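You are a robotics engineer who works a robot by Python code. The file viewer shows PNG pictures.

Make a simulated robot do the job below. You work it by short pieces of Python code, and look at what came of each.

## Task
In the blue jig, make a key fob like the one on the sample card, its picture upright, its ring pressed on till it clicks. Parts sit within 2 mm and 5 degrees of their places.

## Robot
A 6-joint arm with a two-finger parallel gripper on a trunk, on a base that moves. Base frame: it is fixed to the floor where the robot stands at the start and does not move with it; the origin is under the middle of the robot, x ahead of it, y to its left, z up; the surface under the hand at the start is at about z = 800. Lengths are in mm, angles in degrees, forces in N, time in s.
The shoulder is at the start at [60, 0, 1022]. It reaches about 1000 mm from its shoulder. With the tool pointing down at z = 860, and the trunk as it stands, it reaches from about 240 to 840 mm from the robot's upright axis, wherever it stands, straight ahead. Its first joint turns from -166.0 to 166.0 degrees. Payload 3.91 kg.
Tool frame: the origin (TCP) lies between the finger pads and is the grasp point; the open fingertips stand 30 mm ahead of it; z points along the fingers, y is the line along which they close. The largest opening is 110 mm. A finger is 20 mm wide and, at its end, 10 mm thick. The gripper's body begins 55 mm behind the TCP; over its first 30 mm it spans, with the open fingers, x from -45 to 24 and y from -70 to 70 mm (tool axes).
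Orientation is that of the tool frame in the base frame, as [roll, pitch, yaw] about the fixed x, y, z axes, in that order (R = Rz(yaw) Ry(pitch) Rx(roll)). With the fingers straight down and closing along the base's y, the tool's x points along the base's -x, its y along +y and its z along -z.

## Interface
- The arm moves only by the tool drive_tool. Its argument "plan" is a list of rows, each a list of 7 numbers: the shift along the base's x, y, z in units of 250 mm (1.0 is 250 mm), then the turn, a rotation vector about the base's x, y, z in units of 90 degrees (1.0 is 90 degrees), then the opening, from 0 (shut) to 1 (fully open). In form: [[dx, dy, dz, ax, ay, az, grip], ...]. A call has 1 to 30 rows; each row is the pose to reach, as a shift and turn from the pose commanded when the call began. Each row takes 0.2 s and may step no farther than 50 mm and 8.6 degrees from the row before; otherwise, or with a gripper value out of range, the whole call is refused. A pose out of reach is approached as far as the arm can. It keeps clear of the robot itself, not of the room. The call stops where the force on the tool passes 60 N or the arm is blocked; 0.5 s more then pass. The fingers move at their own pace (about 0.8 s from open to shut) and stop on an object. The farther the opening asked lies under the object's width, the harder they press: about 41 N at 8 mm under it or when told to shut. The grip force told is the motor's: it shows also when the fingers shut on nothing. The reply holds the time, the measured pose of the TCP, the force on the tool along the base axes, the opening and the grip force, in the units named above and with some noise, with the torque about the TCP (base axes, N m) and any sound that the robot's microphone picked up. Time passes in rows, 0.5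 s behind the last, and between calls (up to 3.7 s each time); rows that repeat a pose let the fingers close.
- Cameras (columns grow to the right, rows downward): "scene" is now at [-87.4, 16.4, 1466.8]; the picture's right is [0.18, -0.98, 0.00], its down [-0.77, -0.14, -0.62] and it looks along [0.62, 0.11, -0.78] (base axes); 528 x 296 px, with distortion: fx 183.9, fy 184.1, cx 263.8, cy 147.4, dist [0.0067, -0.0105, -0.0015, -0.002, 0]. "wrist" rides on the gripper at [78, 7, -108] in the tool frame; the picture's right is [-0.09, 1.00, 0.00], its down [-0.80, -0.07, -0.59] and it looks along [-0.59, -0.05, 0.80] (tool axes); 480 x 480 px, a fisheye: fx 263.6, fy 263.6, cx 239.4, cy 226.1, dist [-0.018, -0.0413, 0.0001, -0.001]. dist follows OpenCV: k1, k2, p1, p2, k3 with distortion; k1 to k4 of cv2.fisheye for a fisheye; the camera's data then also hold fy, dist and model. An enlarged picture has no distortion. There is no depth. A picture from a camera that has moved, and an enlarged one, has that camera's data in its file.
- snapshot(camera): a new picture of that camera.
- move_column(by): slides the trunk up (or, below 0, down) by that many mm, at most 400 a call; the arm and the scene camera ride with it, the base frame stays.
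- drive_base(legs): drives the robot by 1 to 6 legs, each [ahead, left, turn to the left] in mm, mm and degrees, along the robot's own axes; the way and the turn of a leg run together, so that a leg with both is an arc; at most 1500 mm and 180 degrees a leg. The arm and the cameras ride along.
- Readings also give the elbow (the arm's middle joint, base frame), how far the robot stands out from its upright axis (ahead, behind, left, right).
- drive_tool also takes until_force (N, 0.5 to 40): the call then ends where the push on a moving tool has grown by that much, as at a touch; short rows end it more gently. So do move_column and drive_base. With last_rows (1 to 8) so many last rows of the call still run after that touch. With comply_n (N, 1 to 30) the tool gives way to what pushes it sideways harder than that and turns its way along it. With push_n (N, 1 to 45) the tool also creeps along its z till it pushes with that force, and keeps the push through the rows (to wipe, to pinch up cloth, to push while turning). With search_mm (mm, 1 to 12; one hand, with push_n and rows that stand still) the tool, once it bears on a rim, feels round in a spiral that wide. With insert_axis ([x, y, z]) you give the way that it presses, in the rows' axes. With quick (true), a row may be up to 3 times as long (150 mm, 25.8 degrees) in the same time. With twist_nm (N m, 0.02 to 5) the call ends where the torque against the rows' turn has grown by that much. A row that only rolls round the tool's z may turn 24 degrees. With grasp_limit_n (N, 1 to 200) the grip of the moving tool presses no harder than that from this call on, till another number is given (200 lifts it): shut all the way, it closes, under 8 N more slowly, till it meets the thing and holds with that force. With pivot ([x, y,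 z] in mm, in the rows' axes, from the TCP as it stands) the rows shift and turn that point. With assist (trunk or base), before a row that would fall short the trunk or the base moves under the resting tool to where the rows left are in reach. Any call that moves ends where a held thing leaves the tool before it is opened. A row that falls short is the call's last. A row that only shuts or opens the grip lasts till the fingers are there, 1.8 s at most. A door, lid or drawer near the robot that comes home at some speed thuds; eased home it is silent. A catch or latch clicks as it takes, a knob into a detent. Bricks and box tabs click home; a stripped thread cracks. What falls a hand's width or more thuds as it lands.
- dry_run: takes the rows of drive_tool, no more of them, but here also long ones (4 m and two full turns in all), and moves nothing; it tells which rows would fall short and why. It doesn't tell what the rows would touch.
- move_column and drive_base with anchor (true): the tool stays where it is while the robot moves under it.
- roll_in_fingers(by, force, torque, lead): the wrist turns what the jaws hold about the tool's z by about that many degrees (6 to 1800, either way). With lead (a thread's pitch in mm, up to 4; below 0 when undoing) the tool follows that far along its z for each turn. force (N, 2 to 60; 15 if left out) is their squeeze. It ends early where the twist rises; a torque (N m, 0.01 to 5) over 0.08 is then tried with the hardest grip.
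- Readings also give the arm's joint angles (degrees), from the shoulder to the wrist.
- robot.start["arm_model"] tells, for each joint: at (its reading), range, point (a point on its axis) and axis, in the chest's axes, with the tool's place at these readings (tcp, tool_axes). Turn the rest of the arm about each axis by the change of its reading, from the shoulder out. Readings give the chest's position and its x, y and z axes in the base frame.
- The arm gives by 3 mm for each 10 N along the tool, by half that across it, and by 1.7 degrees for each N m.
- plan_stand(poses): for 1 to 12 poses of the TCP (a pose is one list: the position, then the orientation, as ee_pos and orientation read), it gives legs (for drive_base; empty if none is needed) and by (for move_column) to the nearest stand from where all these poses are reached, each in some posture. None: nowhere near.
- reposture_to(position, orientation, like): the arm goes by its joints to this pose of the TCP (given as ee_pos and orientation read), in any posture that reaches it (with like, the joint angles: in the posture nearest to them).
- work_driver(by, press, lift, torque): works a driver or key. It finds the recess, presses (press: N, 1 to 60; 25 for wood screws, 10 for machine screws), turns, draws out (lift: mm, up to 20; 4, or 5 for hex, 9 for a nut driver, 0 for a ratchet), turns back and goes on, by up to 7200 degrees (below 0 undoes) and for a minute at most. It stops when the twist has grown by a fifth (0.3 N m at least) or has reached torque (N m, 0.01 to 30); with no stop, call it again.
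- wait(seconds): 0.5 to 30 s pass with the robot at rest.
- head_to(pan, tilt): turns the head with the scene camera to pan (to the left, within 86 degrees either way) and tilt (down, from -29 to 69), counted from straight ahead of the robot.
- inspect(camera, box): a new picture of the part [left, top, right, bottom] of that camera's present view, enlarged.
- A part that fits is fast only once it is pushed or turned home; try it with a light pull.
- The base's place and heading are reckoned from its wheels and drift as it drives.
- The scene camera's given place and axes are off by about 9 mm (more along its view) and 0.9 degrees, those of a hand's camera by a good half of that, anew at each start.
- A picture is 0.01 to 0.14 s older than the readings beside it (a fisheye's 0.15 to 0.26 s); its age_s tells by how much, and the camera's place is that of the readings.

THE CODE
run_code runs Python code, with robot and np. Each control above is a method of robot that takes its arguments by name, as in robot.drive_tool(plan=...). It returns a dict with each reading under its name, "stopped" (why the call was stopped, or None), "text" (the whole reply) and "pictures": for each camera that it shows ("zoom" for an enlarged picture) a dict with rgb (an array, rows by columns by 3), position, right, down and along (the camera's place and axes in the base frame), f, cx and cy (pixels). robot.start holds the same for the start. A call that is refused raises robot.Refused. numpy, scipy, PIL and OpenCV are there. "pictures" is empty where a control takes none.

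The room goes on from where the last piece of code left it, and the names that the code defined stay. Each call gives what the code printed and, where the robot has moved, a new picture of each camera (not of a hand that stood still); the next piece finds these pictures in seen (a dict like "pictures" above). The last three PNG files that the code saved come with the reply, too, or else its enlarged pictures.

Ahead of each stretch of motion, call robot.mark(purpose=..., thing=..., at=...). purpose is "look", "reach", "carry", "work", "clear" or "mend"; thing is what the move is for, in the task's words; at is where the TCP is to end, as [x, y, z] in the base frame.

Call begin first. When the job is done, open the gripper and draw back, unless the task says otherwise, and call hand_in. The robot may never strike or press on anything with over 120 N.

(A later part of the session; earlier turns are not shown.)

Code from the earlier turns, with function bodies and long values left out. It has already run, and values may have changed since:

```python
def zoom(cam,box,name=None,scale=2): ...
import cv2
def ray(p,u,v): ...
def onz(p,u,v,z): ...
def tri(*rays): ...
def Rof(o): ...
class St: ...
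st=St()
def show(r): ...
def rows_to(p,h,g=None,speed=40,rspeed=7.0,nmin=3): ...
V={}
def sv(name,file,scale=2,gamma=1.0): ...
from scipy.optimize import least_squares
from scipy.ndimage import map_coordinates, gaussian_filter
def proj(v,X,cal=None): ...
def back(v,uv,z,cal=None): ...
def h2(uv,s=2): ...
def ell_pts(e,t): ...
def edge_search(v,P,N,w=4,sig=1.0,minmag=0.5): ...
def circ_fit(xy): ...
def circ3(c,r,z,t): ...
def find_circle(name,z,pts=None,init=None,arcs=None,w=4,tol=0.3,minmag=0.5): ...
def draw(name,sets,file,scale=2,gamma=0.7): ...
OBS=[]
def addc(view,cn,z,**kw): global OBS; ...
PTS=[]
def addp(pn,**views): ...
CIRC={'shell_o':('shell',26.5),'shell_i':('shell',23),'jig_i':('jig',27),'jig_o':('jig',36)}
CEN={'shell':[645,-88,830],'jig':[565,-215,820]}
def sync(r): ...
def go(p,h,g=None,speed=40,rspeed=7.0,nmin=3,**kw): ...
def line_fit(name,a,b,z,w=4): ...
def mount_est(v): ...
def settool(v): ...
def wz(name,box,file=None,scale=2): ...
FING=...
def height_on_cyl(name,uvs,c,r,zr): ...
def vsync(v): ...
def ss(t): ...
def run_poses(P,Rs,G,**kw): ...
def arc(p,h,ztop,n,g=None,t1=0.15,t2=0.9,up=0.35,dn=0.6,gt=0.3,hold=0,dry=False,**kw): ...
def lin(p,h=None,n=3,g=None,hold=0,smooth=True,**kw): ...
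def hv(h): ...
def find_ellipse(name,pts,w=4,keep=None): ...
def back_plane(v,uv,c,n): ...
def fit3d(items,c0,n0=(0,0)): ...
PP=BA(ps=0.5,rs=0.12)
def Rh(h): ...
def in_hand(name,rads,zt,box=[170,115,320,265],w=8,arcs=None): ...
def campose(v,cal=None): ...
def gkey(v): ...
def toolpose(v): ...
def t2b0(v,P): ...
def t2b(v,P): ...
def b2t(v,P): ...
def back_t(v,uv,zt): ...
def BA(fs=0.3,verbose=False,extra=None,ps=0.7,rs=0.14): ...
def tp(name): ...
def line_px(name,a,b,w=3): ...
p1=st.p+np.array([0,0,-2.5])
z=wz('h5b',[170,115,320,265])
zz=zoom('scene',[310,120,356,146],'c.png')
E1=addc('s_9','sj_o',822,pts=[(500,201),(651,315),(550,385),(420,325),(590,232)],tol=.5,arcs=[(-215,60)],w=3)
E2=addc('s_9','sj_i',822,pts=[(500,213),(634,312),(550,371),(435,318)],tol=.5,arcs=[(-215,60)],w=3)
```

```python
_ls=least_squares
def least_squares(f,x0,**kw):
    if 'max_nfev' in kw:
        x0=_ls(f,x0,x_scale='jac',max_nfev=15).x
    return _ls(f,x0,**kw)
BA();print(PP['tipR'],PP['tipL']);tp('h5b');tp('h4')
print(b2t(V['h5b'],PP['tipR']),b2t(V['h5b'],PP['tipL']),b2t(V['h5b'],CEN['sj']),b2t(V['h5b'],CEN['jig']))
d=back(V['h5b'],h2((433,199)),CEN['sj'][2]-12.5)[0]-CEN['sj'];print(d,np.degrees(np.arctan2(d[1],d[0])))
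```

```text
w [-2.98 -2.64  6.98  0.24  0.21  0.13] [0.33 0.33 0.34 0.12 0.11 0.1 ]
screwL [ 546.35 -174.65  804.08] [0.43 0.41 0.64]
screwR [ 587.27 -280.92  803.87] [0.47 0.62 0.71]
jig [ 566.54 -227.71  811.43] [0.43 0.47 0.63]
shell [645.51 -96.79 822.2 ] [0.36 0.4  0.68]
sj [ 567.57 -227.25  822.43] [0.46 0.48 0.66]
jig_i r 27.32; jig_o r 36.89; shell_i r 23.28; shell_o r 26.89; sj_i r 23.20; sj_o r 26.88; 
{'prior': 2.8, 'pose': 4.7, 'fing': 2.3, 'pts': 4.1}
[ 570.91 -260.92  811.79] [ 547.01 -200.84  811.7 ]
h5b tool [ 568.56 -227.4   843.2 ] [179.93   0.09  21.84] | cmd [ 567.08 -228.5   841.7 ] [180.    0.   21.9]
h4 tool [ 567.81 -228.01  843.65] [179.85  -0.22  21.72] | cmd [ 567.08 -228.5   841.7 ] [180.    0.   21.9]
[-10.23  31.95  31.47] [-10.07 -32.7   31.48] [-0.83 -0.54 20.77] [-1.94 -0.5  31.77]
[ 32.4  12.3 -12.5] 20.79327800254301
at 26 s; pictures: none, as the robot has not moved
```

```python
FING[:]=[(n_,[P[0]*1.015,P[1]+0.6*np.sign(P[1]),P[2]],uv) for n_,P,uv in FING]
E1=addc('h5b','jig_o',811.4,init=[566.6,-227.7,36.9],arcs=[(38,80),(-45,5)],w=3)
draw('h5b',[E1],'a.png')
E1=addc('s_9','jig_o',811.4,init=[566.6,-227.7,36.9],arcs=[(140,255)],w=3,tol=.5)
E2=addc('s_9','jig_i',811.4,init=[566.6,-227.7,27.3],arcs=[(140,255)],w=3,tol=.5)
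draw('s_9',[E1,E2],'b.png')
def EX(g): return [(g('ptipL')[2]-g('cjig')[2]-.1)/.2,(g('ptipR')[2]-g('cjig')[2]-.1)/.2,(g('rsj_o',1)[0]-g('rshell_o',1)[0])/.02,(g('rsj_i',1)[0]-g('rshell_i',1)[0])/.04,(g('pscrewL')[2]-g('pscrewR')[2])/.1]
BA(extra=EX,fs=.2,verbose=True);tp('h5b');tp('h4')
print(b2t(V['h5b'],PP['tipR']),b2t(V['h5b'],PP['tipL']),b2t(V['h5b'],CEN['sj']),b2t(V['h5b'],CEN['jig']))
p,E=find_circle('gr3',PP['sun'][2],pts=[(570,305),(735,430),(390,698),(300,405),(620,615)],arcs=[(-100,150)],w=2)
print('pic bottom',height_on_cyl('gr3',[(540,280),(400,309),(280,385)],p,p[2]+.15,(805,820)))
line_fit('gr3',(370,436),(630,432),PP['sun'][2]);pg=p
```

```text
h5b z 811.4 circle [ 566.12 -227.81   37.31] n 26 / 31 rms 0.106
s_9 z 811.4 circle [ 566.93 -227.83   36.87] n 32 / 39 rms 0.147
s_9 z 811.4 circle [ 567.09 -227.72   27.55] n 39 / 39 rms 0.084
w [-3.18 -2.55  5.17  0.2   0.27  0.1 ] [0.31 0.3  0.23 0.11 0.1  0.08]
Etop [368.02 186.49 829.49] [0.97 1.12 1.91]
baseR [ 749.62 -133.85  820.33] [0.75 0.75 1.03]
cardBL [313.77 278.28 810.19] [0.86 0.81 2.17]
cardBR [357.2  167.09 809.59] [0.94 1.19 1.95]
cardTL [397.41 310.71 915.93] [1.34 0.66 1.99]
hole [644.56 -61.32 811.19] [0.37 0.4  0.85]
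peak [ 766.06 -154.24  820.99] [0.79 0.81 1.  ]
screwL [ 546.72 -174.27  805.34] [0.43 0.39 0.59]
screwR [ 587.86 -280.58  805.32] [0.43 0.59 0.6 ]
sun [ 754.98 -152.93  820.76] [0.73 0.78 0.98]
tentL [712.17 -64.43 820.83] [0.66 0.52 1.16]
tentTop [735.37 -50.55 820.62] [0.82 0.51 1.22]
tipL [ 547.34 -200.51  812.91] [0.46 0.43 0.59]
tipR [ 571.33 -260.7   812.95] [0.45 0.54 0.6 ]
trayFL [755.34  -6.67 804.98] [1.27 0.58 1.66]
trayNL [588.83 -74.66 805.79] [0.39 0.4  0.8 ]
jig [ 567.05 -227.36  812.83] [0.41 0.46 0.57]
shell [645.83 -96.07 823.67] [0.34 0.37 0.62]
sj [ 567.96 -226.94  823.64] [0.42 0.46 0.55]
jig_i r 27.37; jig_o r 36.96; shell_i r 23.30; shell_o r 26.93; sj_i r 23.27; sj_o r 26.93; 
{'prior': 2.7, 'pose': 4.5, 'fing': 3.3, 'pts': 4.2, 'extra': 0.7}
h5b tool [ 568.25 -227.35  843.1 ] [179.94   0.09  21.83] | cmd [ 567.08 -228.5   841.7 ] [180.    0.   21.9]
h4 tool [ 567.58 -227.96  843.62] [179.87  -0.2   21.72] | cmd [ 567.08 -228.5   841.7 ] [180.    0.   21.9]
[-9.5  32.06 30.2 ] [ -9.37 -32.73  30.17] [-0.08 -0.52 19.46] [-1.07 -0.47 30.27]
gr3 z 820.7625135069613 circle [ 762.74 -143.46   22.76] n 80 / 84 rms 0.085
pic bottom [816.85 816.9  817.3 ]
gr3 line [ 751.44 -133.54  820.76] [ 774.71 -134.68  820.76] heading -2.79 n 40
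at 26 s; pictures: a.png, b.png
```

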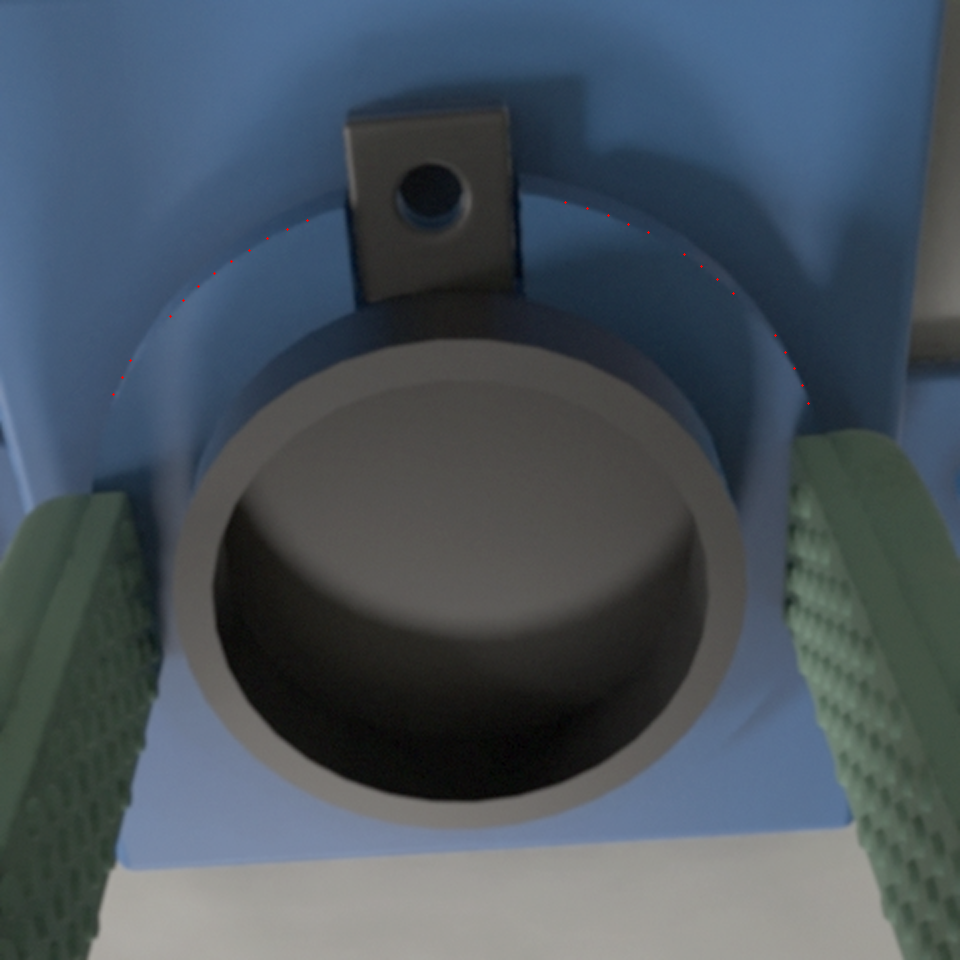

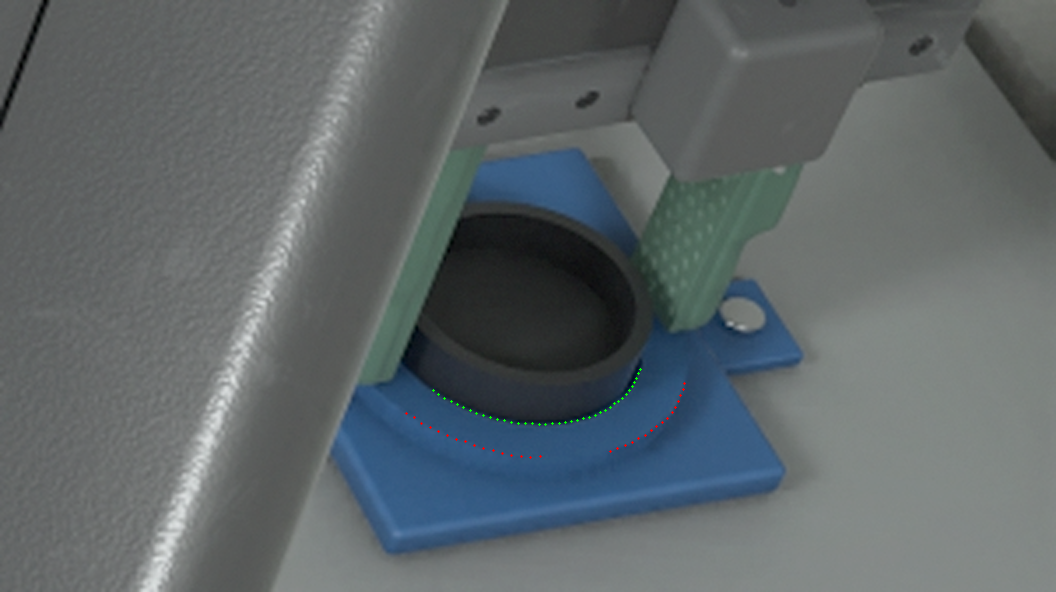

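```python
robot.mark(purpose='reach',thing='green mountain picture',at=[762.7,-143.5,848.5])
r=arc([762.7,-143.8,859],15,882,16,t1=.2,t2=.88,up=.3,dn=.65,hold=1)
z=wz('g1',[190,125,300,235],'a.png');tp('g1')
z=wz('g1w',[60,40,420,300])
zz=zoom('scene',[280,55,400,140],'c.png')
```

```text
{'stopped': None, 'time_s': 29.7, 'ee_pos': [763.3, -144.3, 858.6], 'orientation': [179.8, -0.3, 15.2], 'ft_force': [0.6, 0.2, 0.6], 'wrist_torque': [0.06, 0.0, 0.0], 'width': 63.1, 'gripper_force': 0.0, 'joint angles': [6.3, 68.9, 0.0, 38.9, -0.1, 71.8, 158.5], 'chest position': [2.6, -0.7, 1021.5]}
g1 tool [ 762.8  -143.73  859.44] [179.83  -0.36  15.22] | cmd [ 762.7 -143.8  859. ] [180.   0.  15.]
at 30 s; pictures: scene, wrist, a.png, c.png
```

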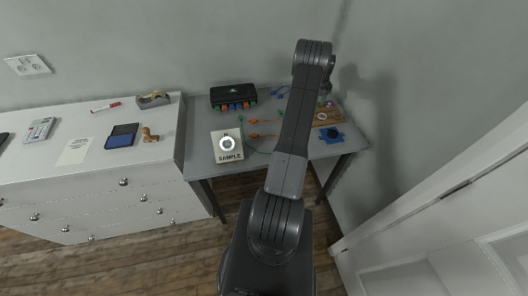

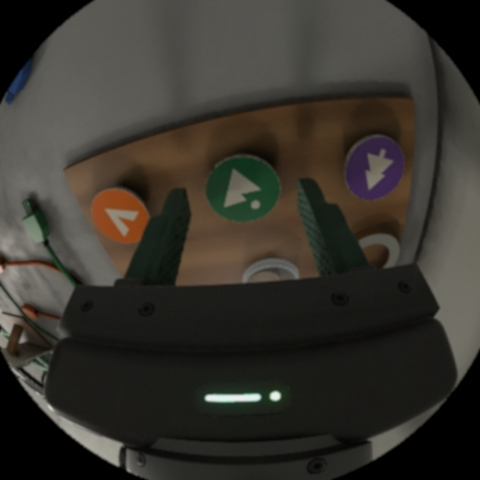

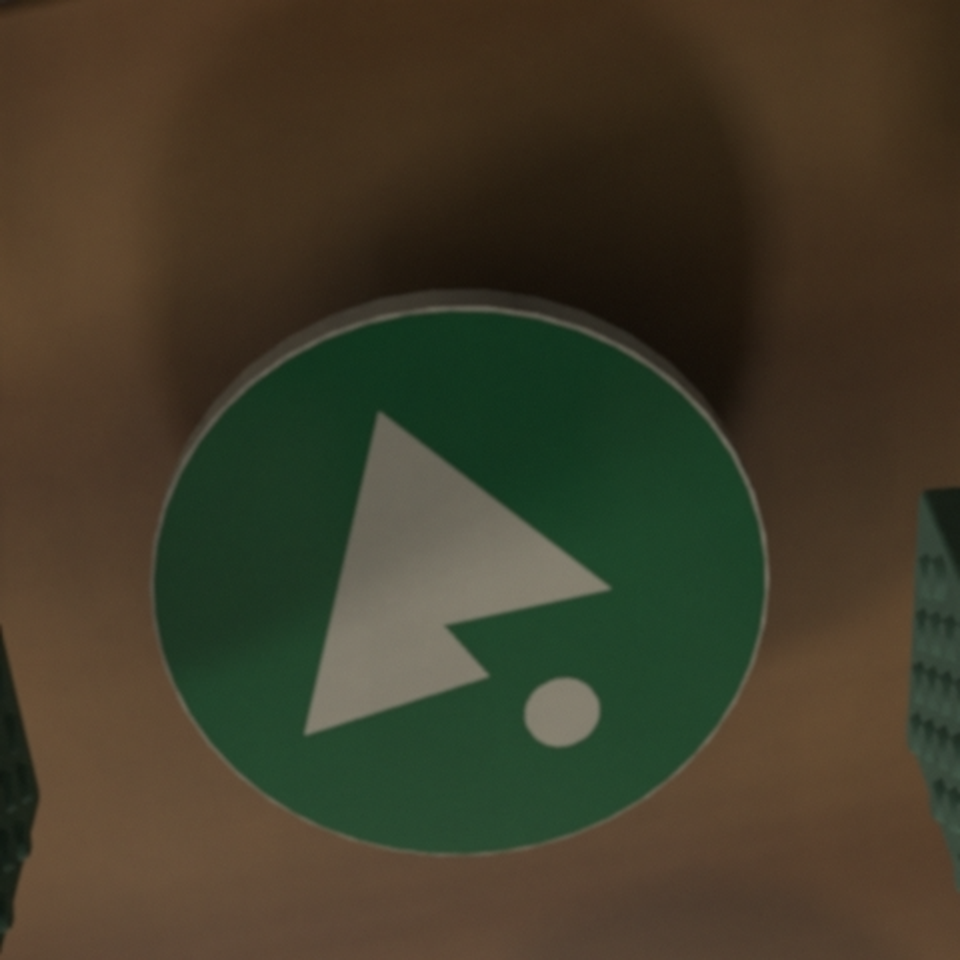

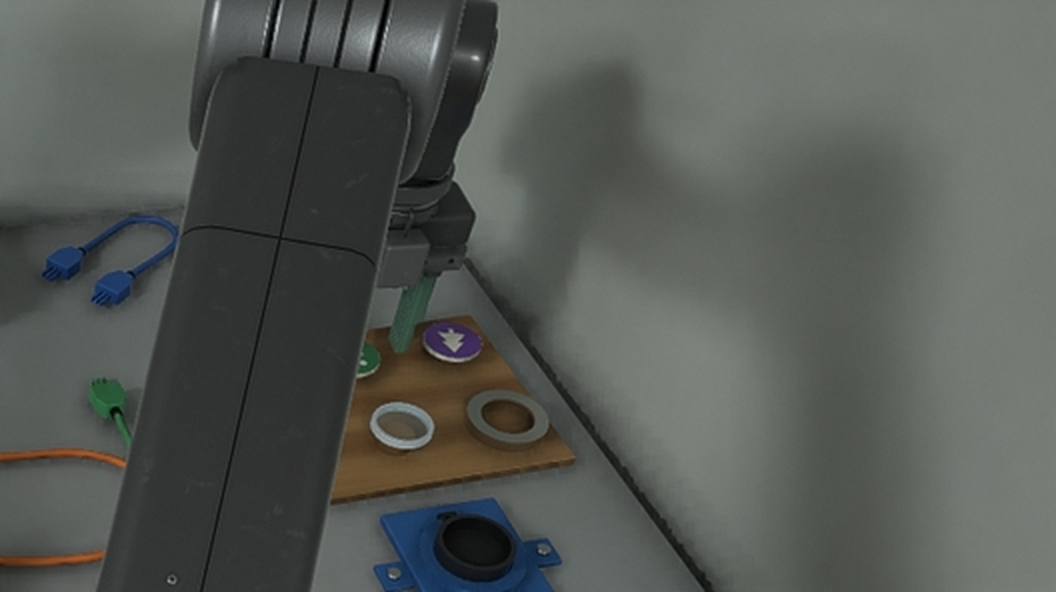

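```python
wz('or10',[75,170,160,255],'a.png');wz('pu10',[335,128,415,208],'b.png')
zz=zoom('scene',[312,98,358,146],'c.png');V['s_10']=dict(zz);V['s_10']['scene']=True
zz=zoom('scene',[310,120,356,146]);V['s_10j']=dict(zz);V['s_10j']['scene']=True
```

```text
at 30 s; pictures: a.png, b.png, c.png
```

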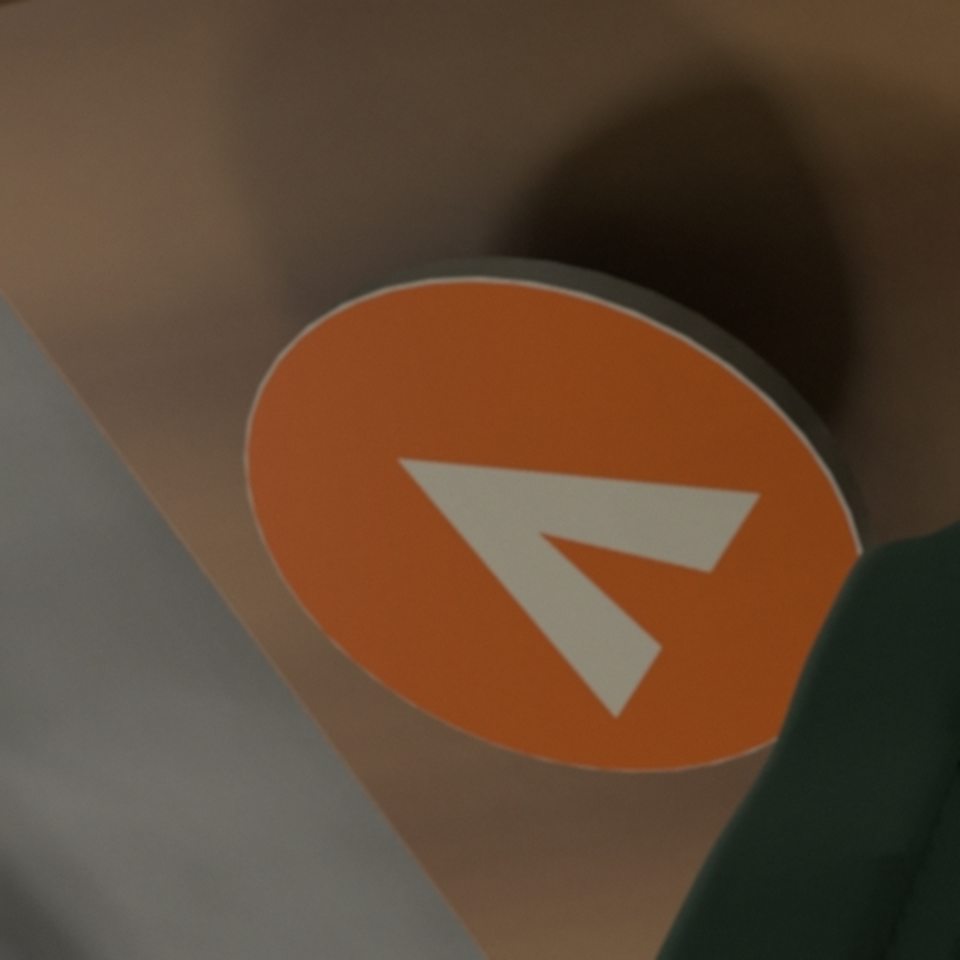

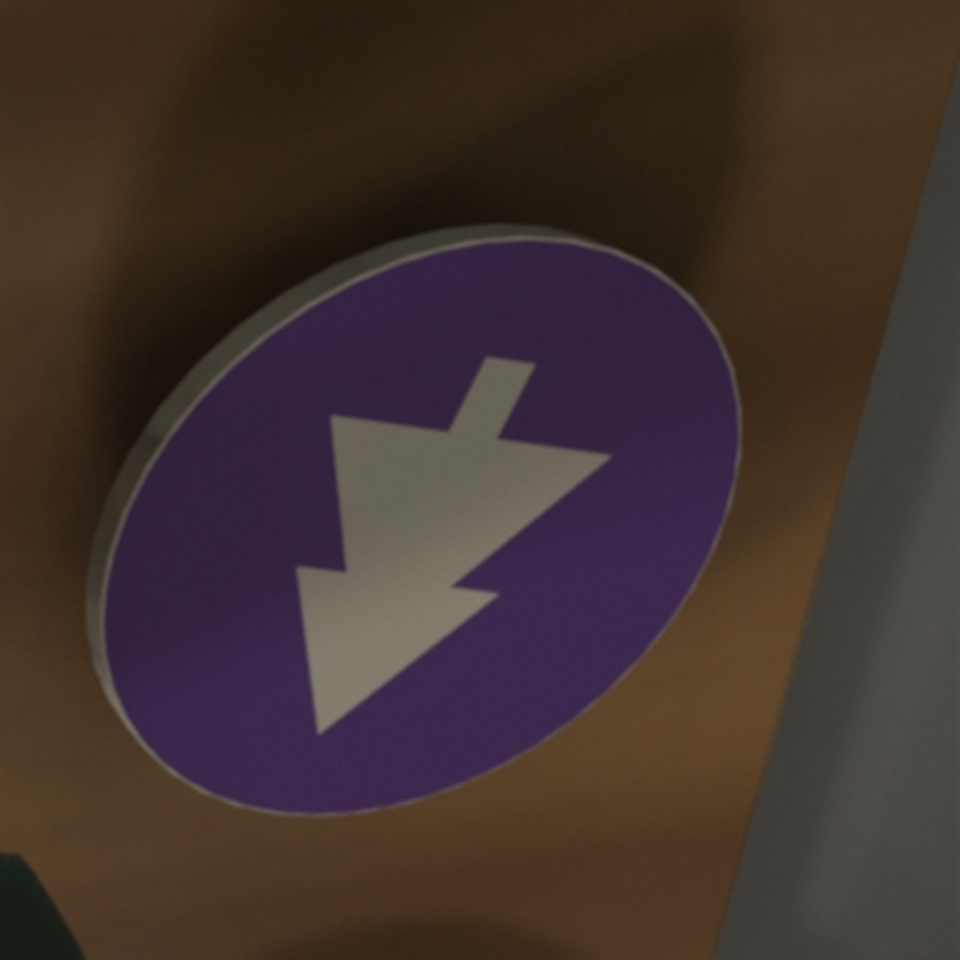

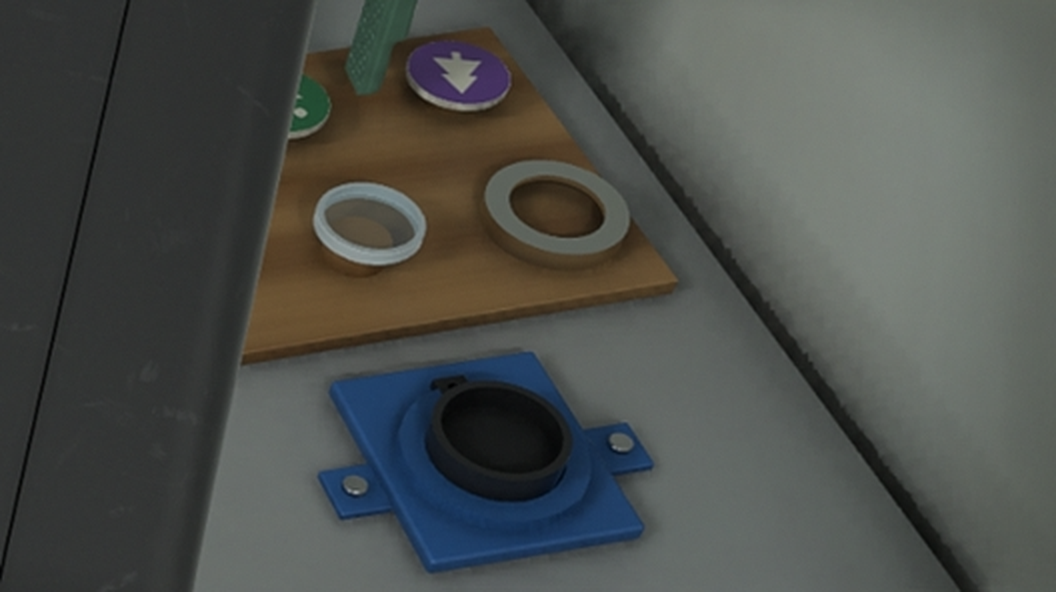

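```python
addp('tentTop',or10=(396,458));addp('tentL',or10=(616,719))
addp('tentR',or10=(762,494),or3=(432,738),s_tray=(230,190))
addp('treeTop',pu10=(317,737),s_tray=(699,154),ring7=(621,105))
addp('sun',g1=(562,712));addp('peak',g1=(614,588));addp('baseR',g1=(303,737))
addp('baseL',g1=(378,409),gr3=(659,431),s_tray=(414,129))
def ridge_circle(name,z,init,arcs=None,w=4):
    # thin white rim of a picture disc: peak of the least-saturated channel
    v=V[name];im=gaussian_filter(v['rgb'].astype(float).min(2),0.7);p=np.array(init,float)
    t=np.radians(np.arange(0,360,3.) if arcs is None else np.concatenate([np.arange(a,b,3.) for a,b in arcs]))
    for ww in (w,2):
        P=proj(v,circ3(p,p[2],z,t));T=proj(v,circ3(p,p[2],z,t+.01))-P;T/=np.linalg.norm(T,axis=1)[:,None];N=np.c_[T[:,1],-T[:,0]]
        s=np.arange(-ww-2,ww+2.01,.1);prof=0
        for k in (-2,-1,0,1,2):
            Q=P[:,None]+N[:,None]*s[None,:,None]+k*T[:,None];prof=prof+map_coordinates(im,[Q[...,1],Q[...,0]],order=3,mode='nearest')
        g=2*prof[:,20:-20]-prof[:,:-40]-prof[:,40:];E=P+N*s[20:-20][g.argmax(1)][:,None]
        p,res=circ_fit(back(v,E,z)[:,:2])
    ok=abs(res)<.25;print(name,p,ok.sum(),len(t),res[ok].std().round(3));return p,E[ok]
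CIRC['pic']=('pic',22.85);CEN['pic']=[762.7,-143.5,820.8]
p=circ_fit(back(V['g1'],h2([(152,585),(465,307),(767,580),(460,855)]),820.8)[:,:2])[0]
p,E=ridge_circle('g1',820.8,p);OBS.append(('g1','pic',E));draw('g1',[E],'a.png')
p,E=ridge_circle('gr3',820.8,pg,arcs=[(-100,30)],w=3);OBS.append(('gr3','pic',E))
def EX2(g): return EX(g)+[(g('p'+k)[2]-g('cpic')[2]-.1)/.15 for k in ('sun','peak','baseR','baseL','tentTop','tentL','tentR','treeTop')]
BA(extra=EX2,fs=.2,verbose=True);tp('g1')
print('pic in tool',b2t(V['g1'],CEN['pic']))
line_fit('g1',(308,715),(373,430),CEN['pic'][2])
rr=CIRC['pic'][1]+.12
print('pic bottom',height_on_cyl('gr3',[(540,280),(400,309),(280,385)],CEN['pic'],rr,(805,822)),height_on_cyl('g1',[(465,289)],CEN['pic'],rr,(805,822)),height_on_cyl('s_tray',[(445,216)],CEN['pic'],rr,(805,822)),height_on_cyl('pic2',[(470,310)],CEN['pic'],rr,(805,822)),height_on_cyl('ring7',[(135,112)],CEN['pic'],rr,(805,822)))
```

```text
g1 [ 762.18 -144.04   22.9 ] 120 120 0.019
gr3 [ 762.66 -143.08   22.93] 44 44 0.043
w [-3.14 -2.68  5.18  0.15  0.25  0.11] [0.28 0.27 0.23 0.1  0.09 0.07]
Etop [368.12 186.53 829.59] [0.96 1.12 1.9 ]
baseL [ 777.07 -134.88  821.05] [0.46 0.45 0.59]
baseR [ 749.22 -133.63  820.99] [0.41 0.43 0.59]
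cardBL [313.93 278.3  810.21] [0.85 0.81 2.16]
cardBR [357.31 167.15 809.7 ] [0.93 1.19 1.94]
cardTL [397.51 310.7  915.94] [1.33 0.66 1.98]
hole [644.59 -61.42 811.4 ] [0.34 0.37 0.78]
peak [ 766.12 -154.5   820.99] [0.44 0.47 0.59]
screwL [ 546.79 -174.27  805.55] [0.41 0.37 0.54]
screwR [ 587.86 -280.49  805.54] [0.41 0.52 0.54]
sun [ 754.9  -153.01  820.97] [0.42 0.46 0.59]
tentL [712.17 -64.57 820.97] [0.39 0.38 0.6 ]
tentR [736.76 -77.54 820.99] [0.42 0.39 0.59]
tentTop [735.23 -50.65 820.97] [0.43 0.39 0.59]
tipL [ 547.4  -200.48  813.11] [0.44 0.4  0.54]
tipR [ 571.35 -260.62  813.16] [0.43 0.49 0.54]
trayFL [755.19  -6.84 805.33] [1.15 0.53 1.54]
trayNL [588.91 -74.72 805.97] [0.38 0.38 0.74]
treeTop [ 780.39 -225.34  820.99] [0.52 0.63 0.59]
jig [ 567.08 -227.31  813.03] [0.39 0.42 0.52]
pic [ 762.73 -143.41  820.89] [0.43 0.45 0.59]
shell [645.84 -96.13 823.88] [0.31 0.33 0.53]
sj [ 568.   -226.89  823.82] [0.39 0.42 0.5 ]
jig_i r 27.36; jig_o r 36.94; pic r 22.85; shell_i r 23.29; shell_o r 26.91; sj_i r 23.26; sj_o r 26.91; 
{'prior': 2.6, 'pose': 4.8, 'fing': 3.3, 'pts': 4.5, 'extra': 0.9}
g1 tool [ 763.21 -143.18  859.25] [179.88  -0.39  15.25] | cmd [ 762.7 -143.8  859. ] [180.   0.  15.]
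pic in tool [-0.79  0.02 38.36]
g1 line [ 751.2  -133.68  820.89] [ 775.33 -134.83  820.89] heading -2.73 n 40
pic bottom [817.45 817.3  817.6 ] [817.65] [817.3] [817.25] [817.55]
at 30 s; pictures: a.png
```

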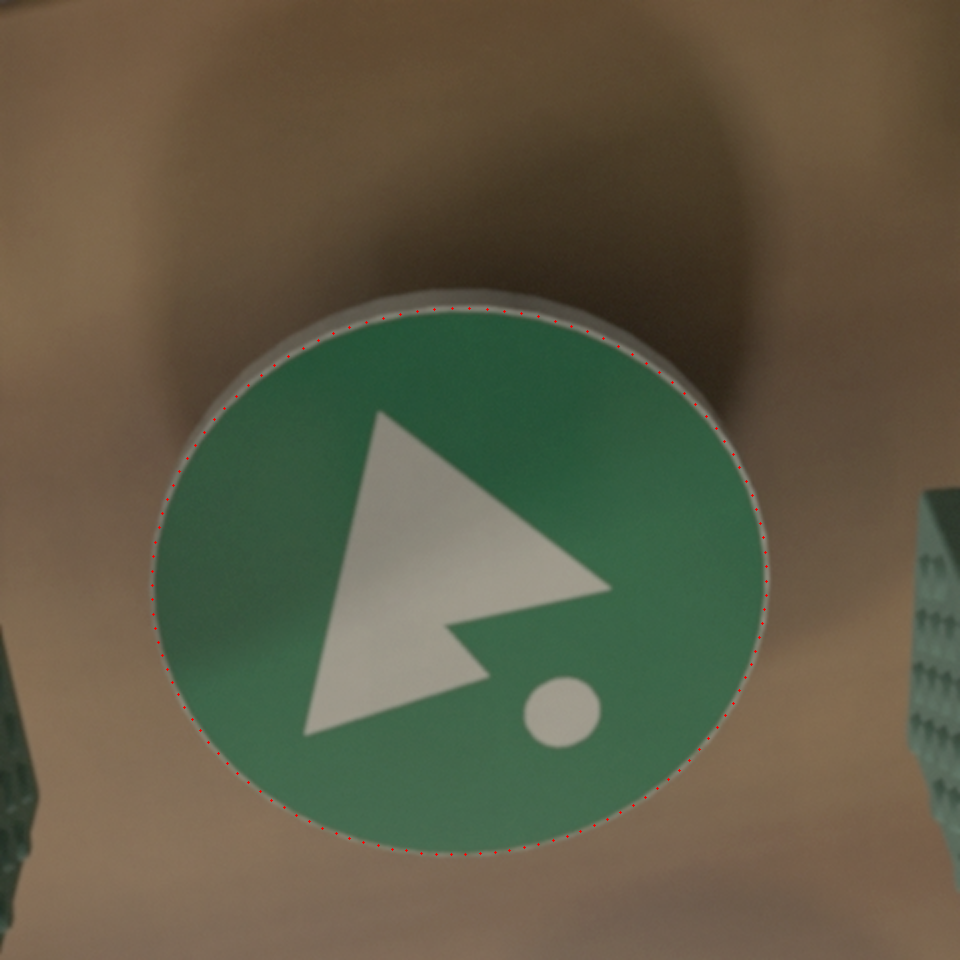

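```python
r=lin(st.p+np.array([-.4,-.15,-10.5]),n=3,g=56/110,hold=1)
def pic_in_hand(name,zt=28,box=[190,135,300,245],arcs=None,w=8,init=(0,0)):
    v=wz(name,box);c0=t2b(v,[init[0],init[1],zt]);R_=CIRC['pic'][1]
    a=v['rgb'].astype(int);m=((a[...,1]-a[...,0])>6)&((a[...,1]-a[...,2])>6)
    p,E=ridge_circle(name,c0[2],[c0[0],c0[1],R_],arcs=arcs,w=w)
    cc,nn=fit3d([(name,E,R_)],c0)
    print('in tool',b2t(v,cc),'tilt',np.degrees(toolpose(v)[1].inv().apply(nn)[:2]));return E,b2t(v,cc)
E,ct=pic_in_hand('g2');draw('g2',[E],'a.png');tp('g2')
```

```text
{'stopped': None, 'time_s': 30.6, 'ee_pos': [763.1, -143.2, 847.5], 'orientation': [179.9, -0.2, 15.2], 'ft_force': [0.0, -0.2, 0.3], 'wrist_torque': [0.01, 0.03, 0.03], 'width': 56.0, 'gripper_force': 0.1, 'joint angles': [6.3, 69.6, 0.0, 39.1, -0.1, 70.9, 158.5], 'chest position': [2.7, -0.7, 1021.5]}
g2 [ 762.21 -143.64   22.94] 120 120 0.018
c [ 762.53 -143.57  820.4 ] n [-0.0012, -0.0011, 1.0] tilt 0.10 toward -137.9 rms 0.016
in tool [ 0.14  0.66 27.43] tilt [0.14 0.16]
g2 tool [ 762.1  -142.94  847.83] [179.88  -0.23  15.1 ] | cmd [ 762.3  -143.95  848.5 ] [180.   0.  15.]
at 31 s; pictures: scene, wrist, a.png
```

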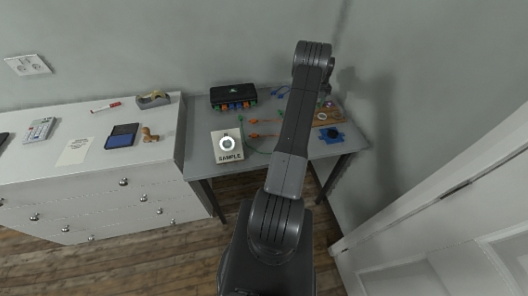

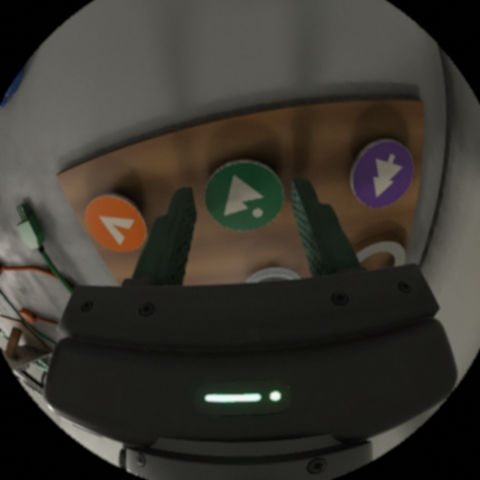

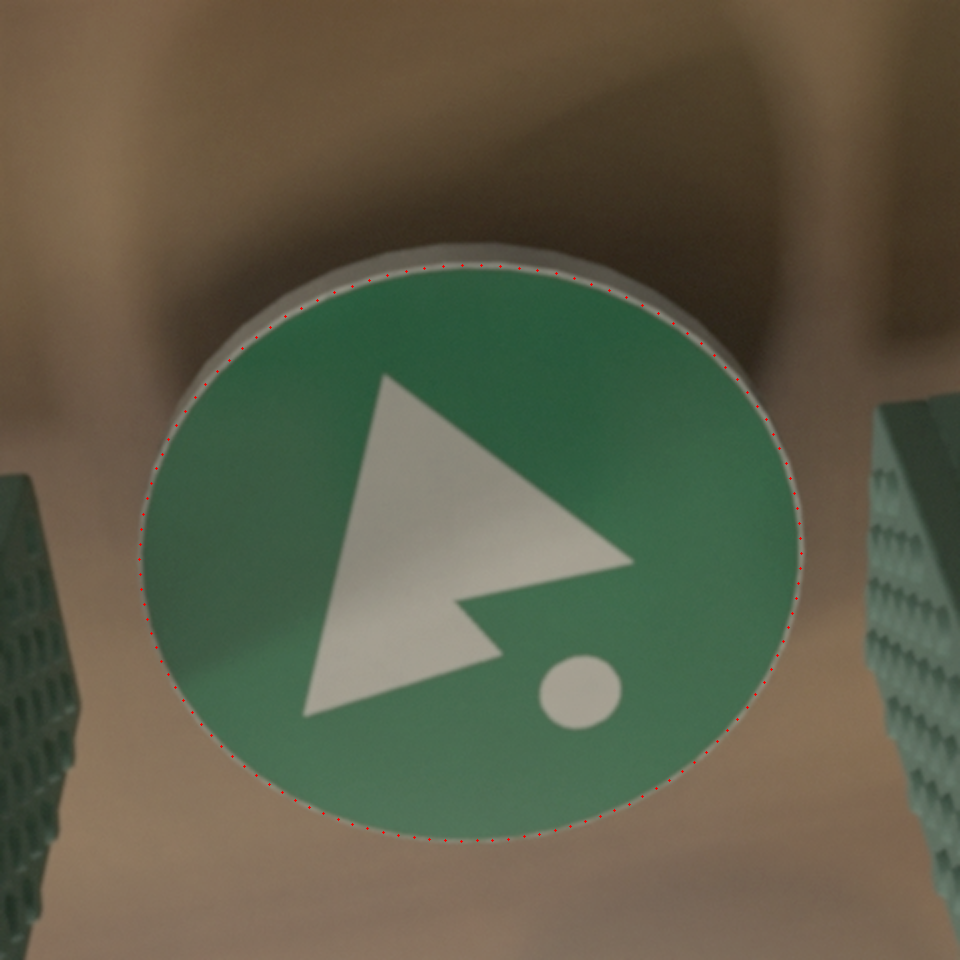

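```python
p1=st.p+np.array([0.05,-0.2,0.45])
r=run_poses([p1]*3,[st.R]*3,[56/110,41/110,41/110])
E,ct=pic_in_hand('g3',arcs=[(-45,75),(135,255)]);draw('g3',[E],'a.png');tp('g3')
```

```text
{'stopped': None, 'time_s': 31.7, 'ee_pos': [763.2, -143.0, 848.0], 'orientation': [179.9, -0.1, 15.2], 'ft_force': [-0.9, 0.0, -0.4], 'wrist_torque': [0.0, 0.01, 0.0], 'width': 44.4, 'gripper_force': 16.6, 'joint angles': [6.3, 69.7, 0.0, 39.0, 0.0, 71.1, 158.5], 'chest position': [2.6, -0.7, 1021.5]}
>> mean force: [0.11, 0.13, 0.09]
g3 [ 762.42 -143.01   22.56] 63 80 0.083
c [ 761.48 -143.2   818.71] n [-0.0014, 0.0019, 1.0] tilt 0.13 toward 126.0 rms 0.083
in tool [-0.89  0.08 29.63] tilt [ 0.1  -0.06]
g3 tool [ 762.23 -142.87  848.34] [179.94  -0.15  15.1 ] | cmd [ 762.35 -144.15  848.95] [180.   0.  15.]
at 32 s; pictures: scene, wrist, a.png
```

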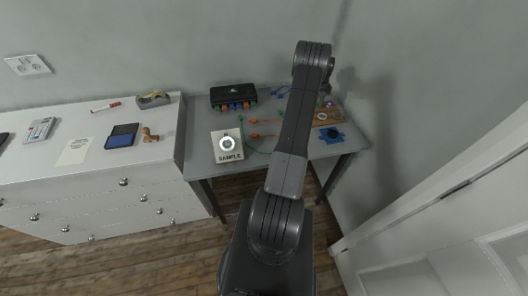

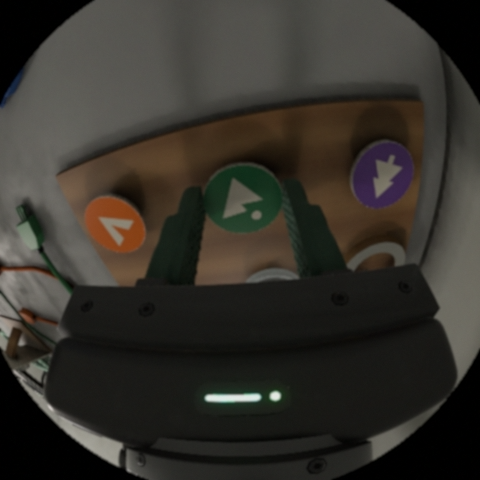

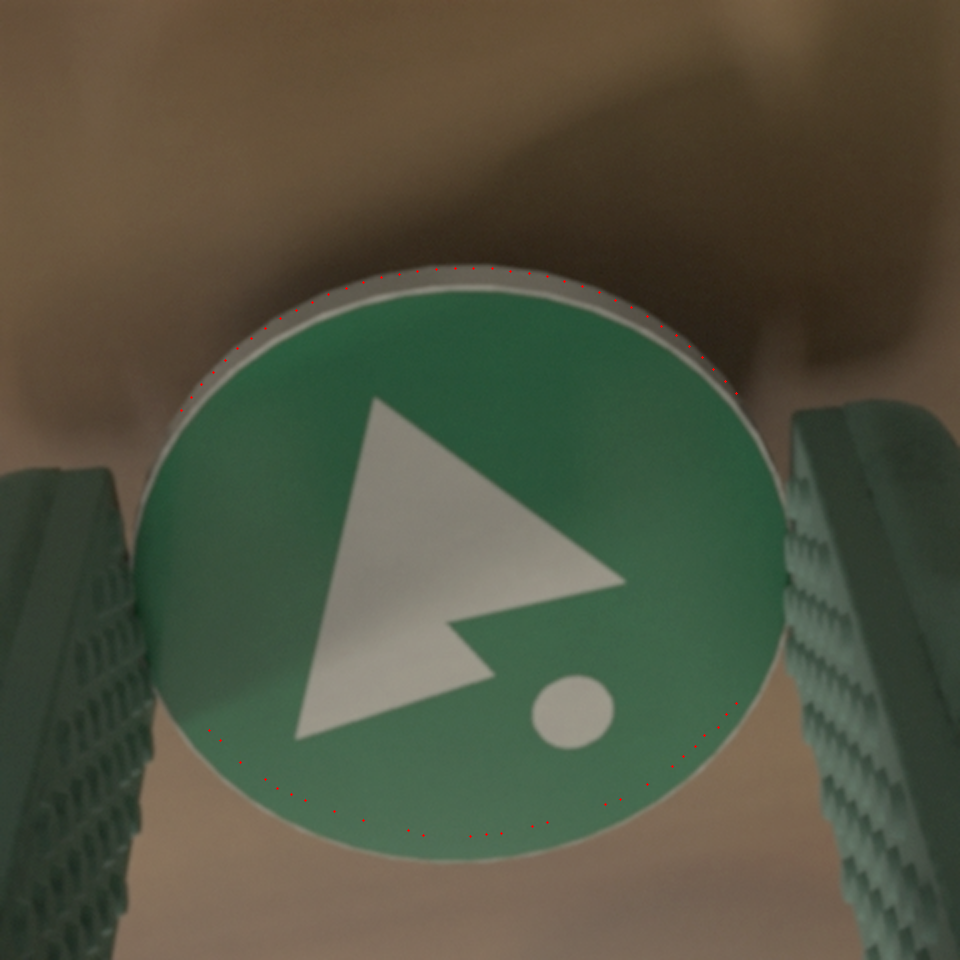

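```python
def green_init(v,zt):
    a=gaussian_filter(v['rgb'].astype(float),(1,1,0));m=((a[...,1]>1.45*a[...,0])).astype(np.uint8)
    m=cv2.morphologyEx(m,cv2.MORPH_OPEN,np.ones((5,5),np.uint8))
    return m
for k in ('g4','g5'):
    E,ct=pic_in_hand(k,arcs=[(-45,75),(135,255)],init=(-1.8,0),w=5)
draw('g5',[E],'a.png')
```

```text
g4 [ 760.49 -143.34   23.17] 80 80 0.115
c [ 761.56 -143.09  822.16] n [0.005, -0.0183, 0.9998] tilt 1.09 toward -74.7 rms 0.016
in tool [-0.78  0.01 26.17] tilt [0.16 1.15]
g5 [ 760.5  -143.34   23.17] 80 80 0.117
c [ 761.56 -143.09  822.18] n [0.0047, -0.0186, 0.9998] tilt 1.10 toward -75.7 rms 0.016
in tool [-0.77  0.01 26.16] tilt [0.14 1.17]
at 32 s; pictures: a.png
```

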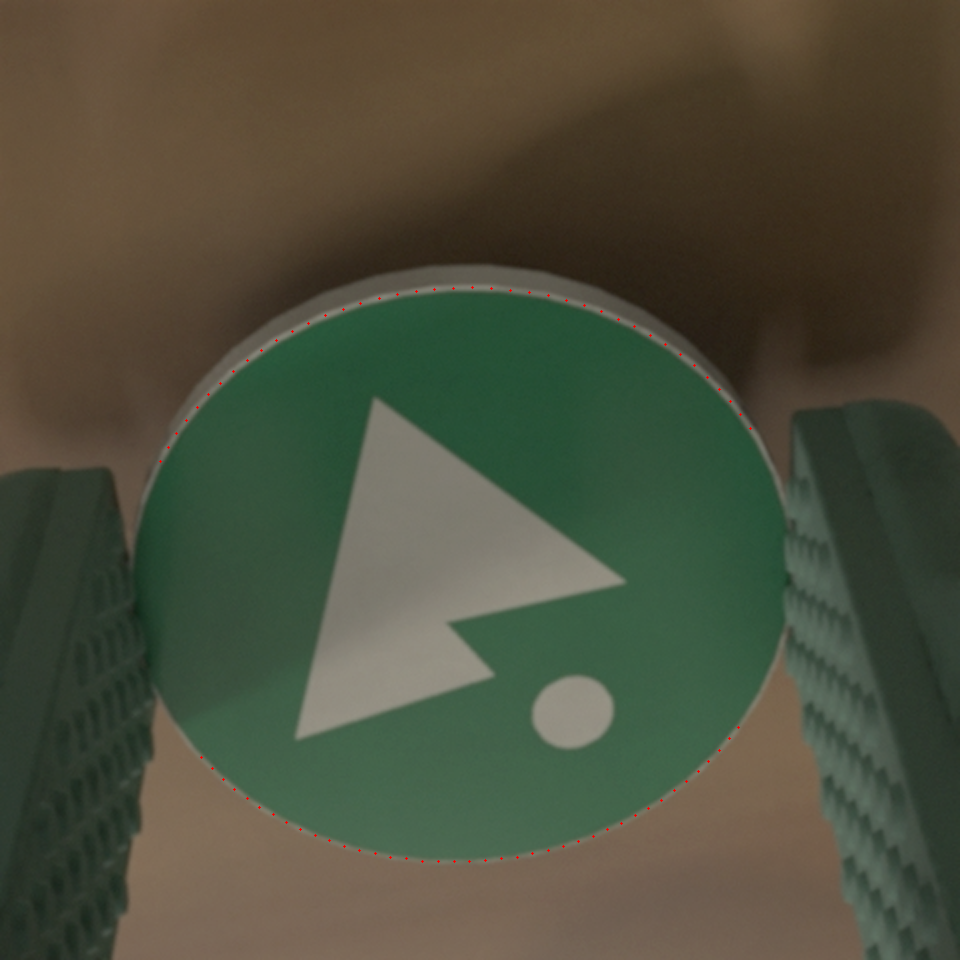

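```python
robot.mark(purpose='carry',thing='green picture into the shell',at=[568,-226.9,854])
r=lin(st.p+np.array([0,0,12]),n=3)
E,ct=pic_in_hand('g6',zt=26.2,arcs=[(-45,75),(135,255)],init=(-.8,0),w=5);draw('g6',[E],'a.png')
```

```text
{'stopped': None, 'time_s': 32.6, 'ee_pos': [762.1, -143.4, 861.5], 'orientation': [179.9, -0.1, 15.2], 'ft_force': [-1.0, -0.6, 0.5], 'wrist_torque': [0.0, -0.01, 0.03], 'width': 44.4, 'gripper_force': 16.1, 'joint angles': [6.3, 68.8, 0.0, 38.8, 0.0, 72.1, 158.5], 'chest position': [2.6, -0.7, 1021.5]}
g6 [ 762.05 -142.28   22.86] 80 80 0.115
c [ 762.06 -142.26  835.14] n [0.0057, -0.0184, 0.9998] tilt 1.11 toward -72.8 rms 0.016
in tool [-0.78  0.   26.17] tilt [0.13 1.17]
at 33 s; pictures: scene, wrist, a.png
```

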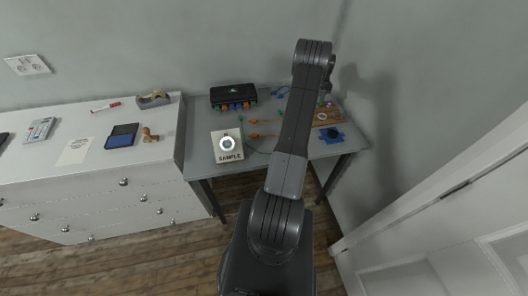

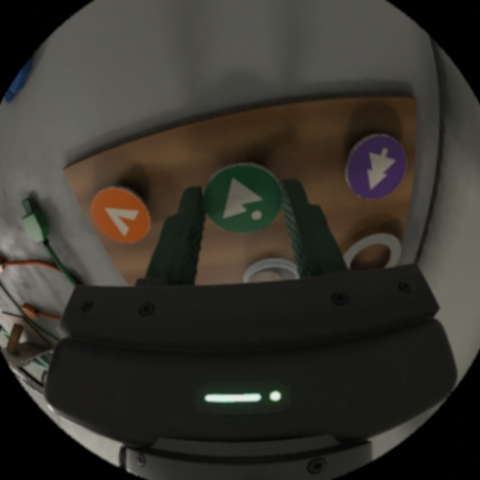

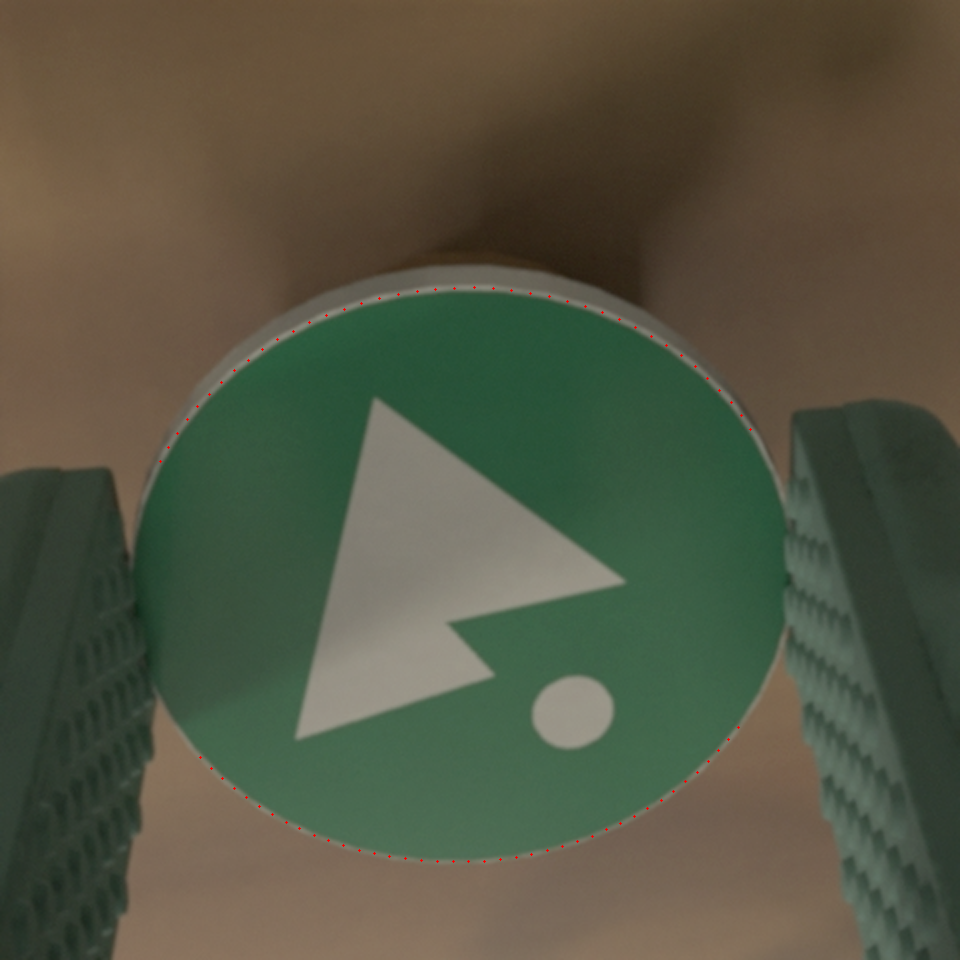

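```python
v=V['g6'];q=back_t(v,line_px('g6',(300,718),(369,418)),26.1);d=q[1]-q[0];a_t=np.degrees(np.arctan2(d[1],d[0]));print('base in tool',a_t)
hp=111.0+a_t;print('heading',hp)
tgt=np.array([*CEN['sj'][:2],858.0])+0.78*hv(hp)+np.array([-.3,-.4,0])
r=arc(tgt,hp,872,27,t1=0.0,t2=.92,up=.18,dn=.78,hold=1)
z=wz('p1',[180,120,310,250]);sv('p1','a.png',gamma=.6);tp('p1')
z=wz('p1w',[130,60,360,290]);sv('p1w','b.png',gamma=.7)
zz=zoom('scene',[310,120,356,146]);V['s_11']=dict(zz);V['s_11']['scene']=True;sv('s_11','c.png',gamma=.6)
```

```text
base in tool 17.70244947257161
heading 128.7024494725716
{'stopped': None, 'time_s': 38.3, 'ee_pos': [566.4, -227.0, 858.2], 'orientation': [179.8, -0.2, 128.6], 'ft_force': [0.1, 0.8, 0.5], 'wrist_torque': [0.01, 0.03, 0.01], 'width': 44.4, 'gripper_force': 16.3, 'joint angles': [17.5, 51.0, 0.0, 78.3, 0.3, 50.7, 33.7], 'chest position': [1.4, -2.0, 1022.2]}
p1 tool [ 566.76 -226.33  858.26] [179.86  -0.21 128.59] | cmd [ 567.21 -226.68  858.  ] [180.    0.  128.7]
at 38 s; pictures: scene, wrist, a.png, b.png, c.png
```

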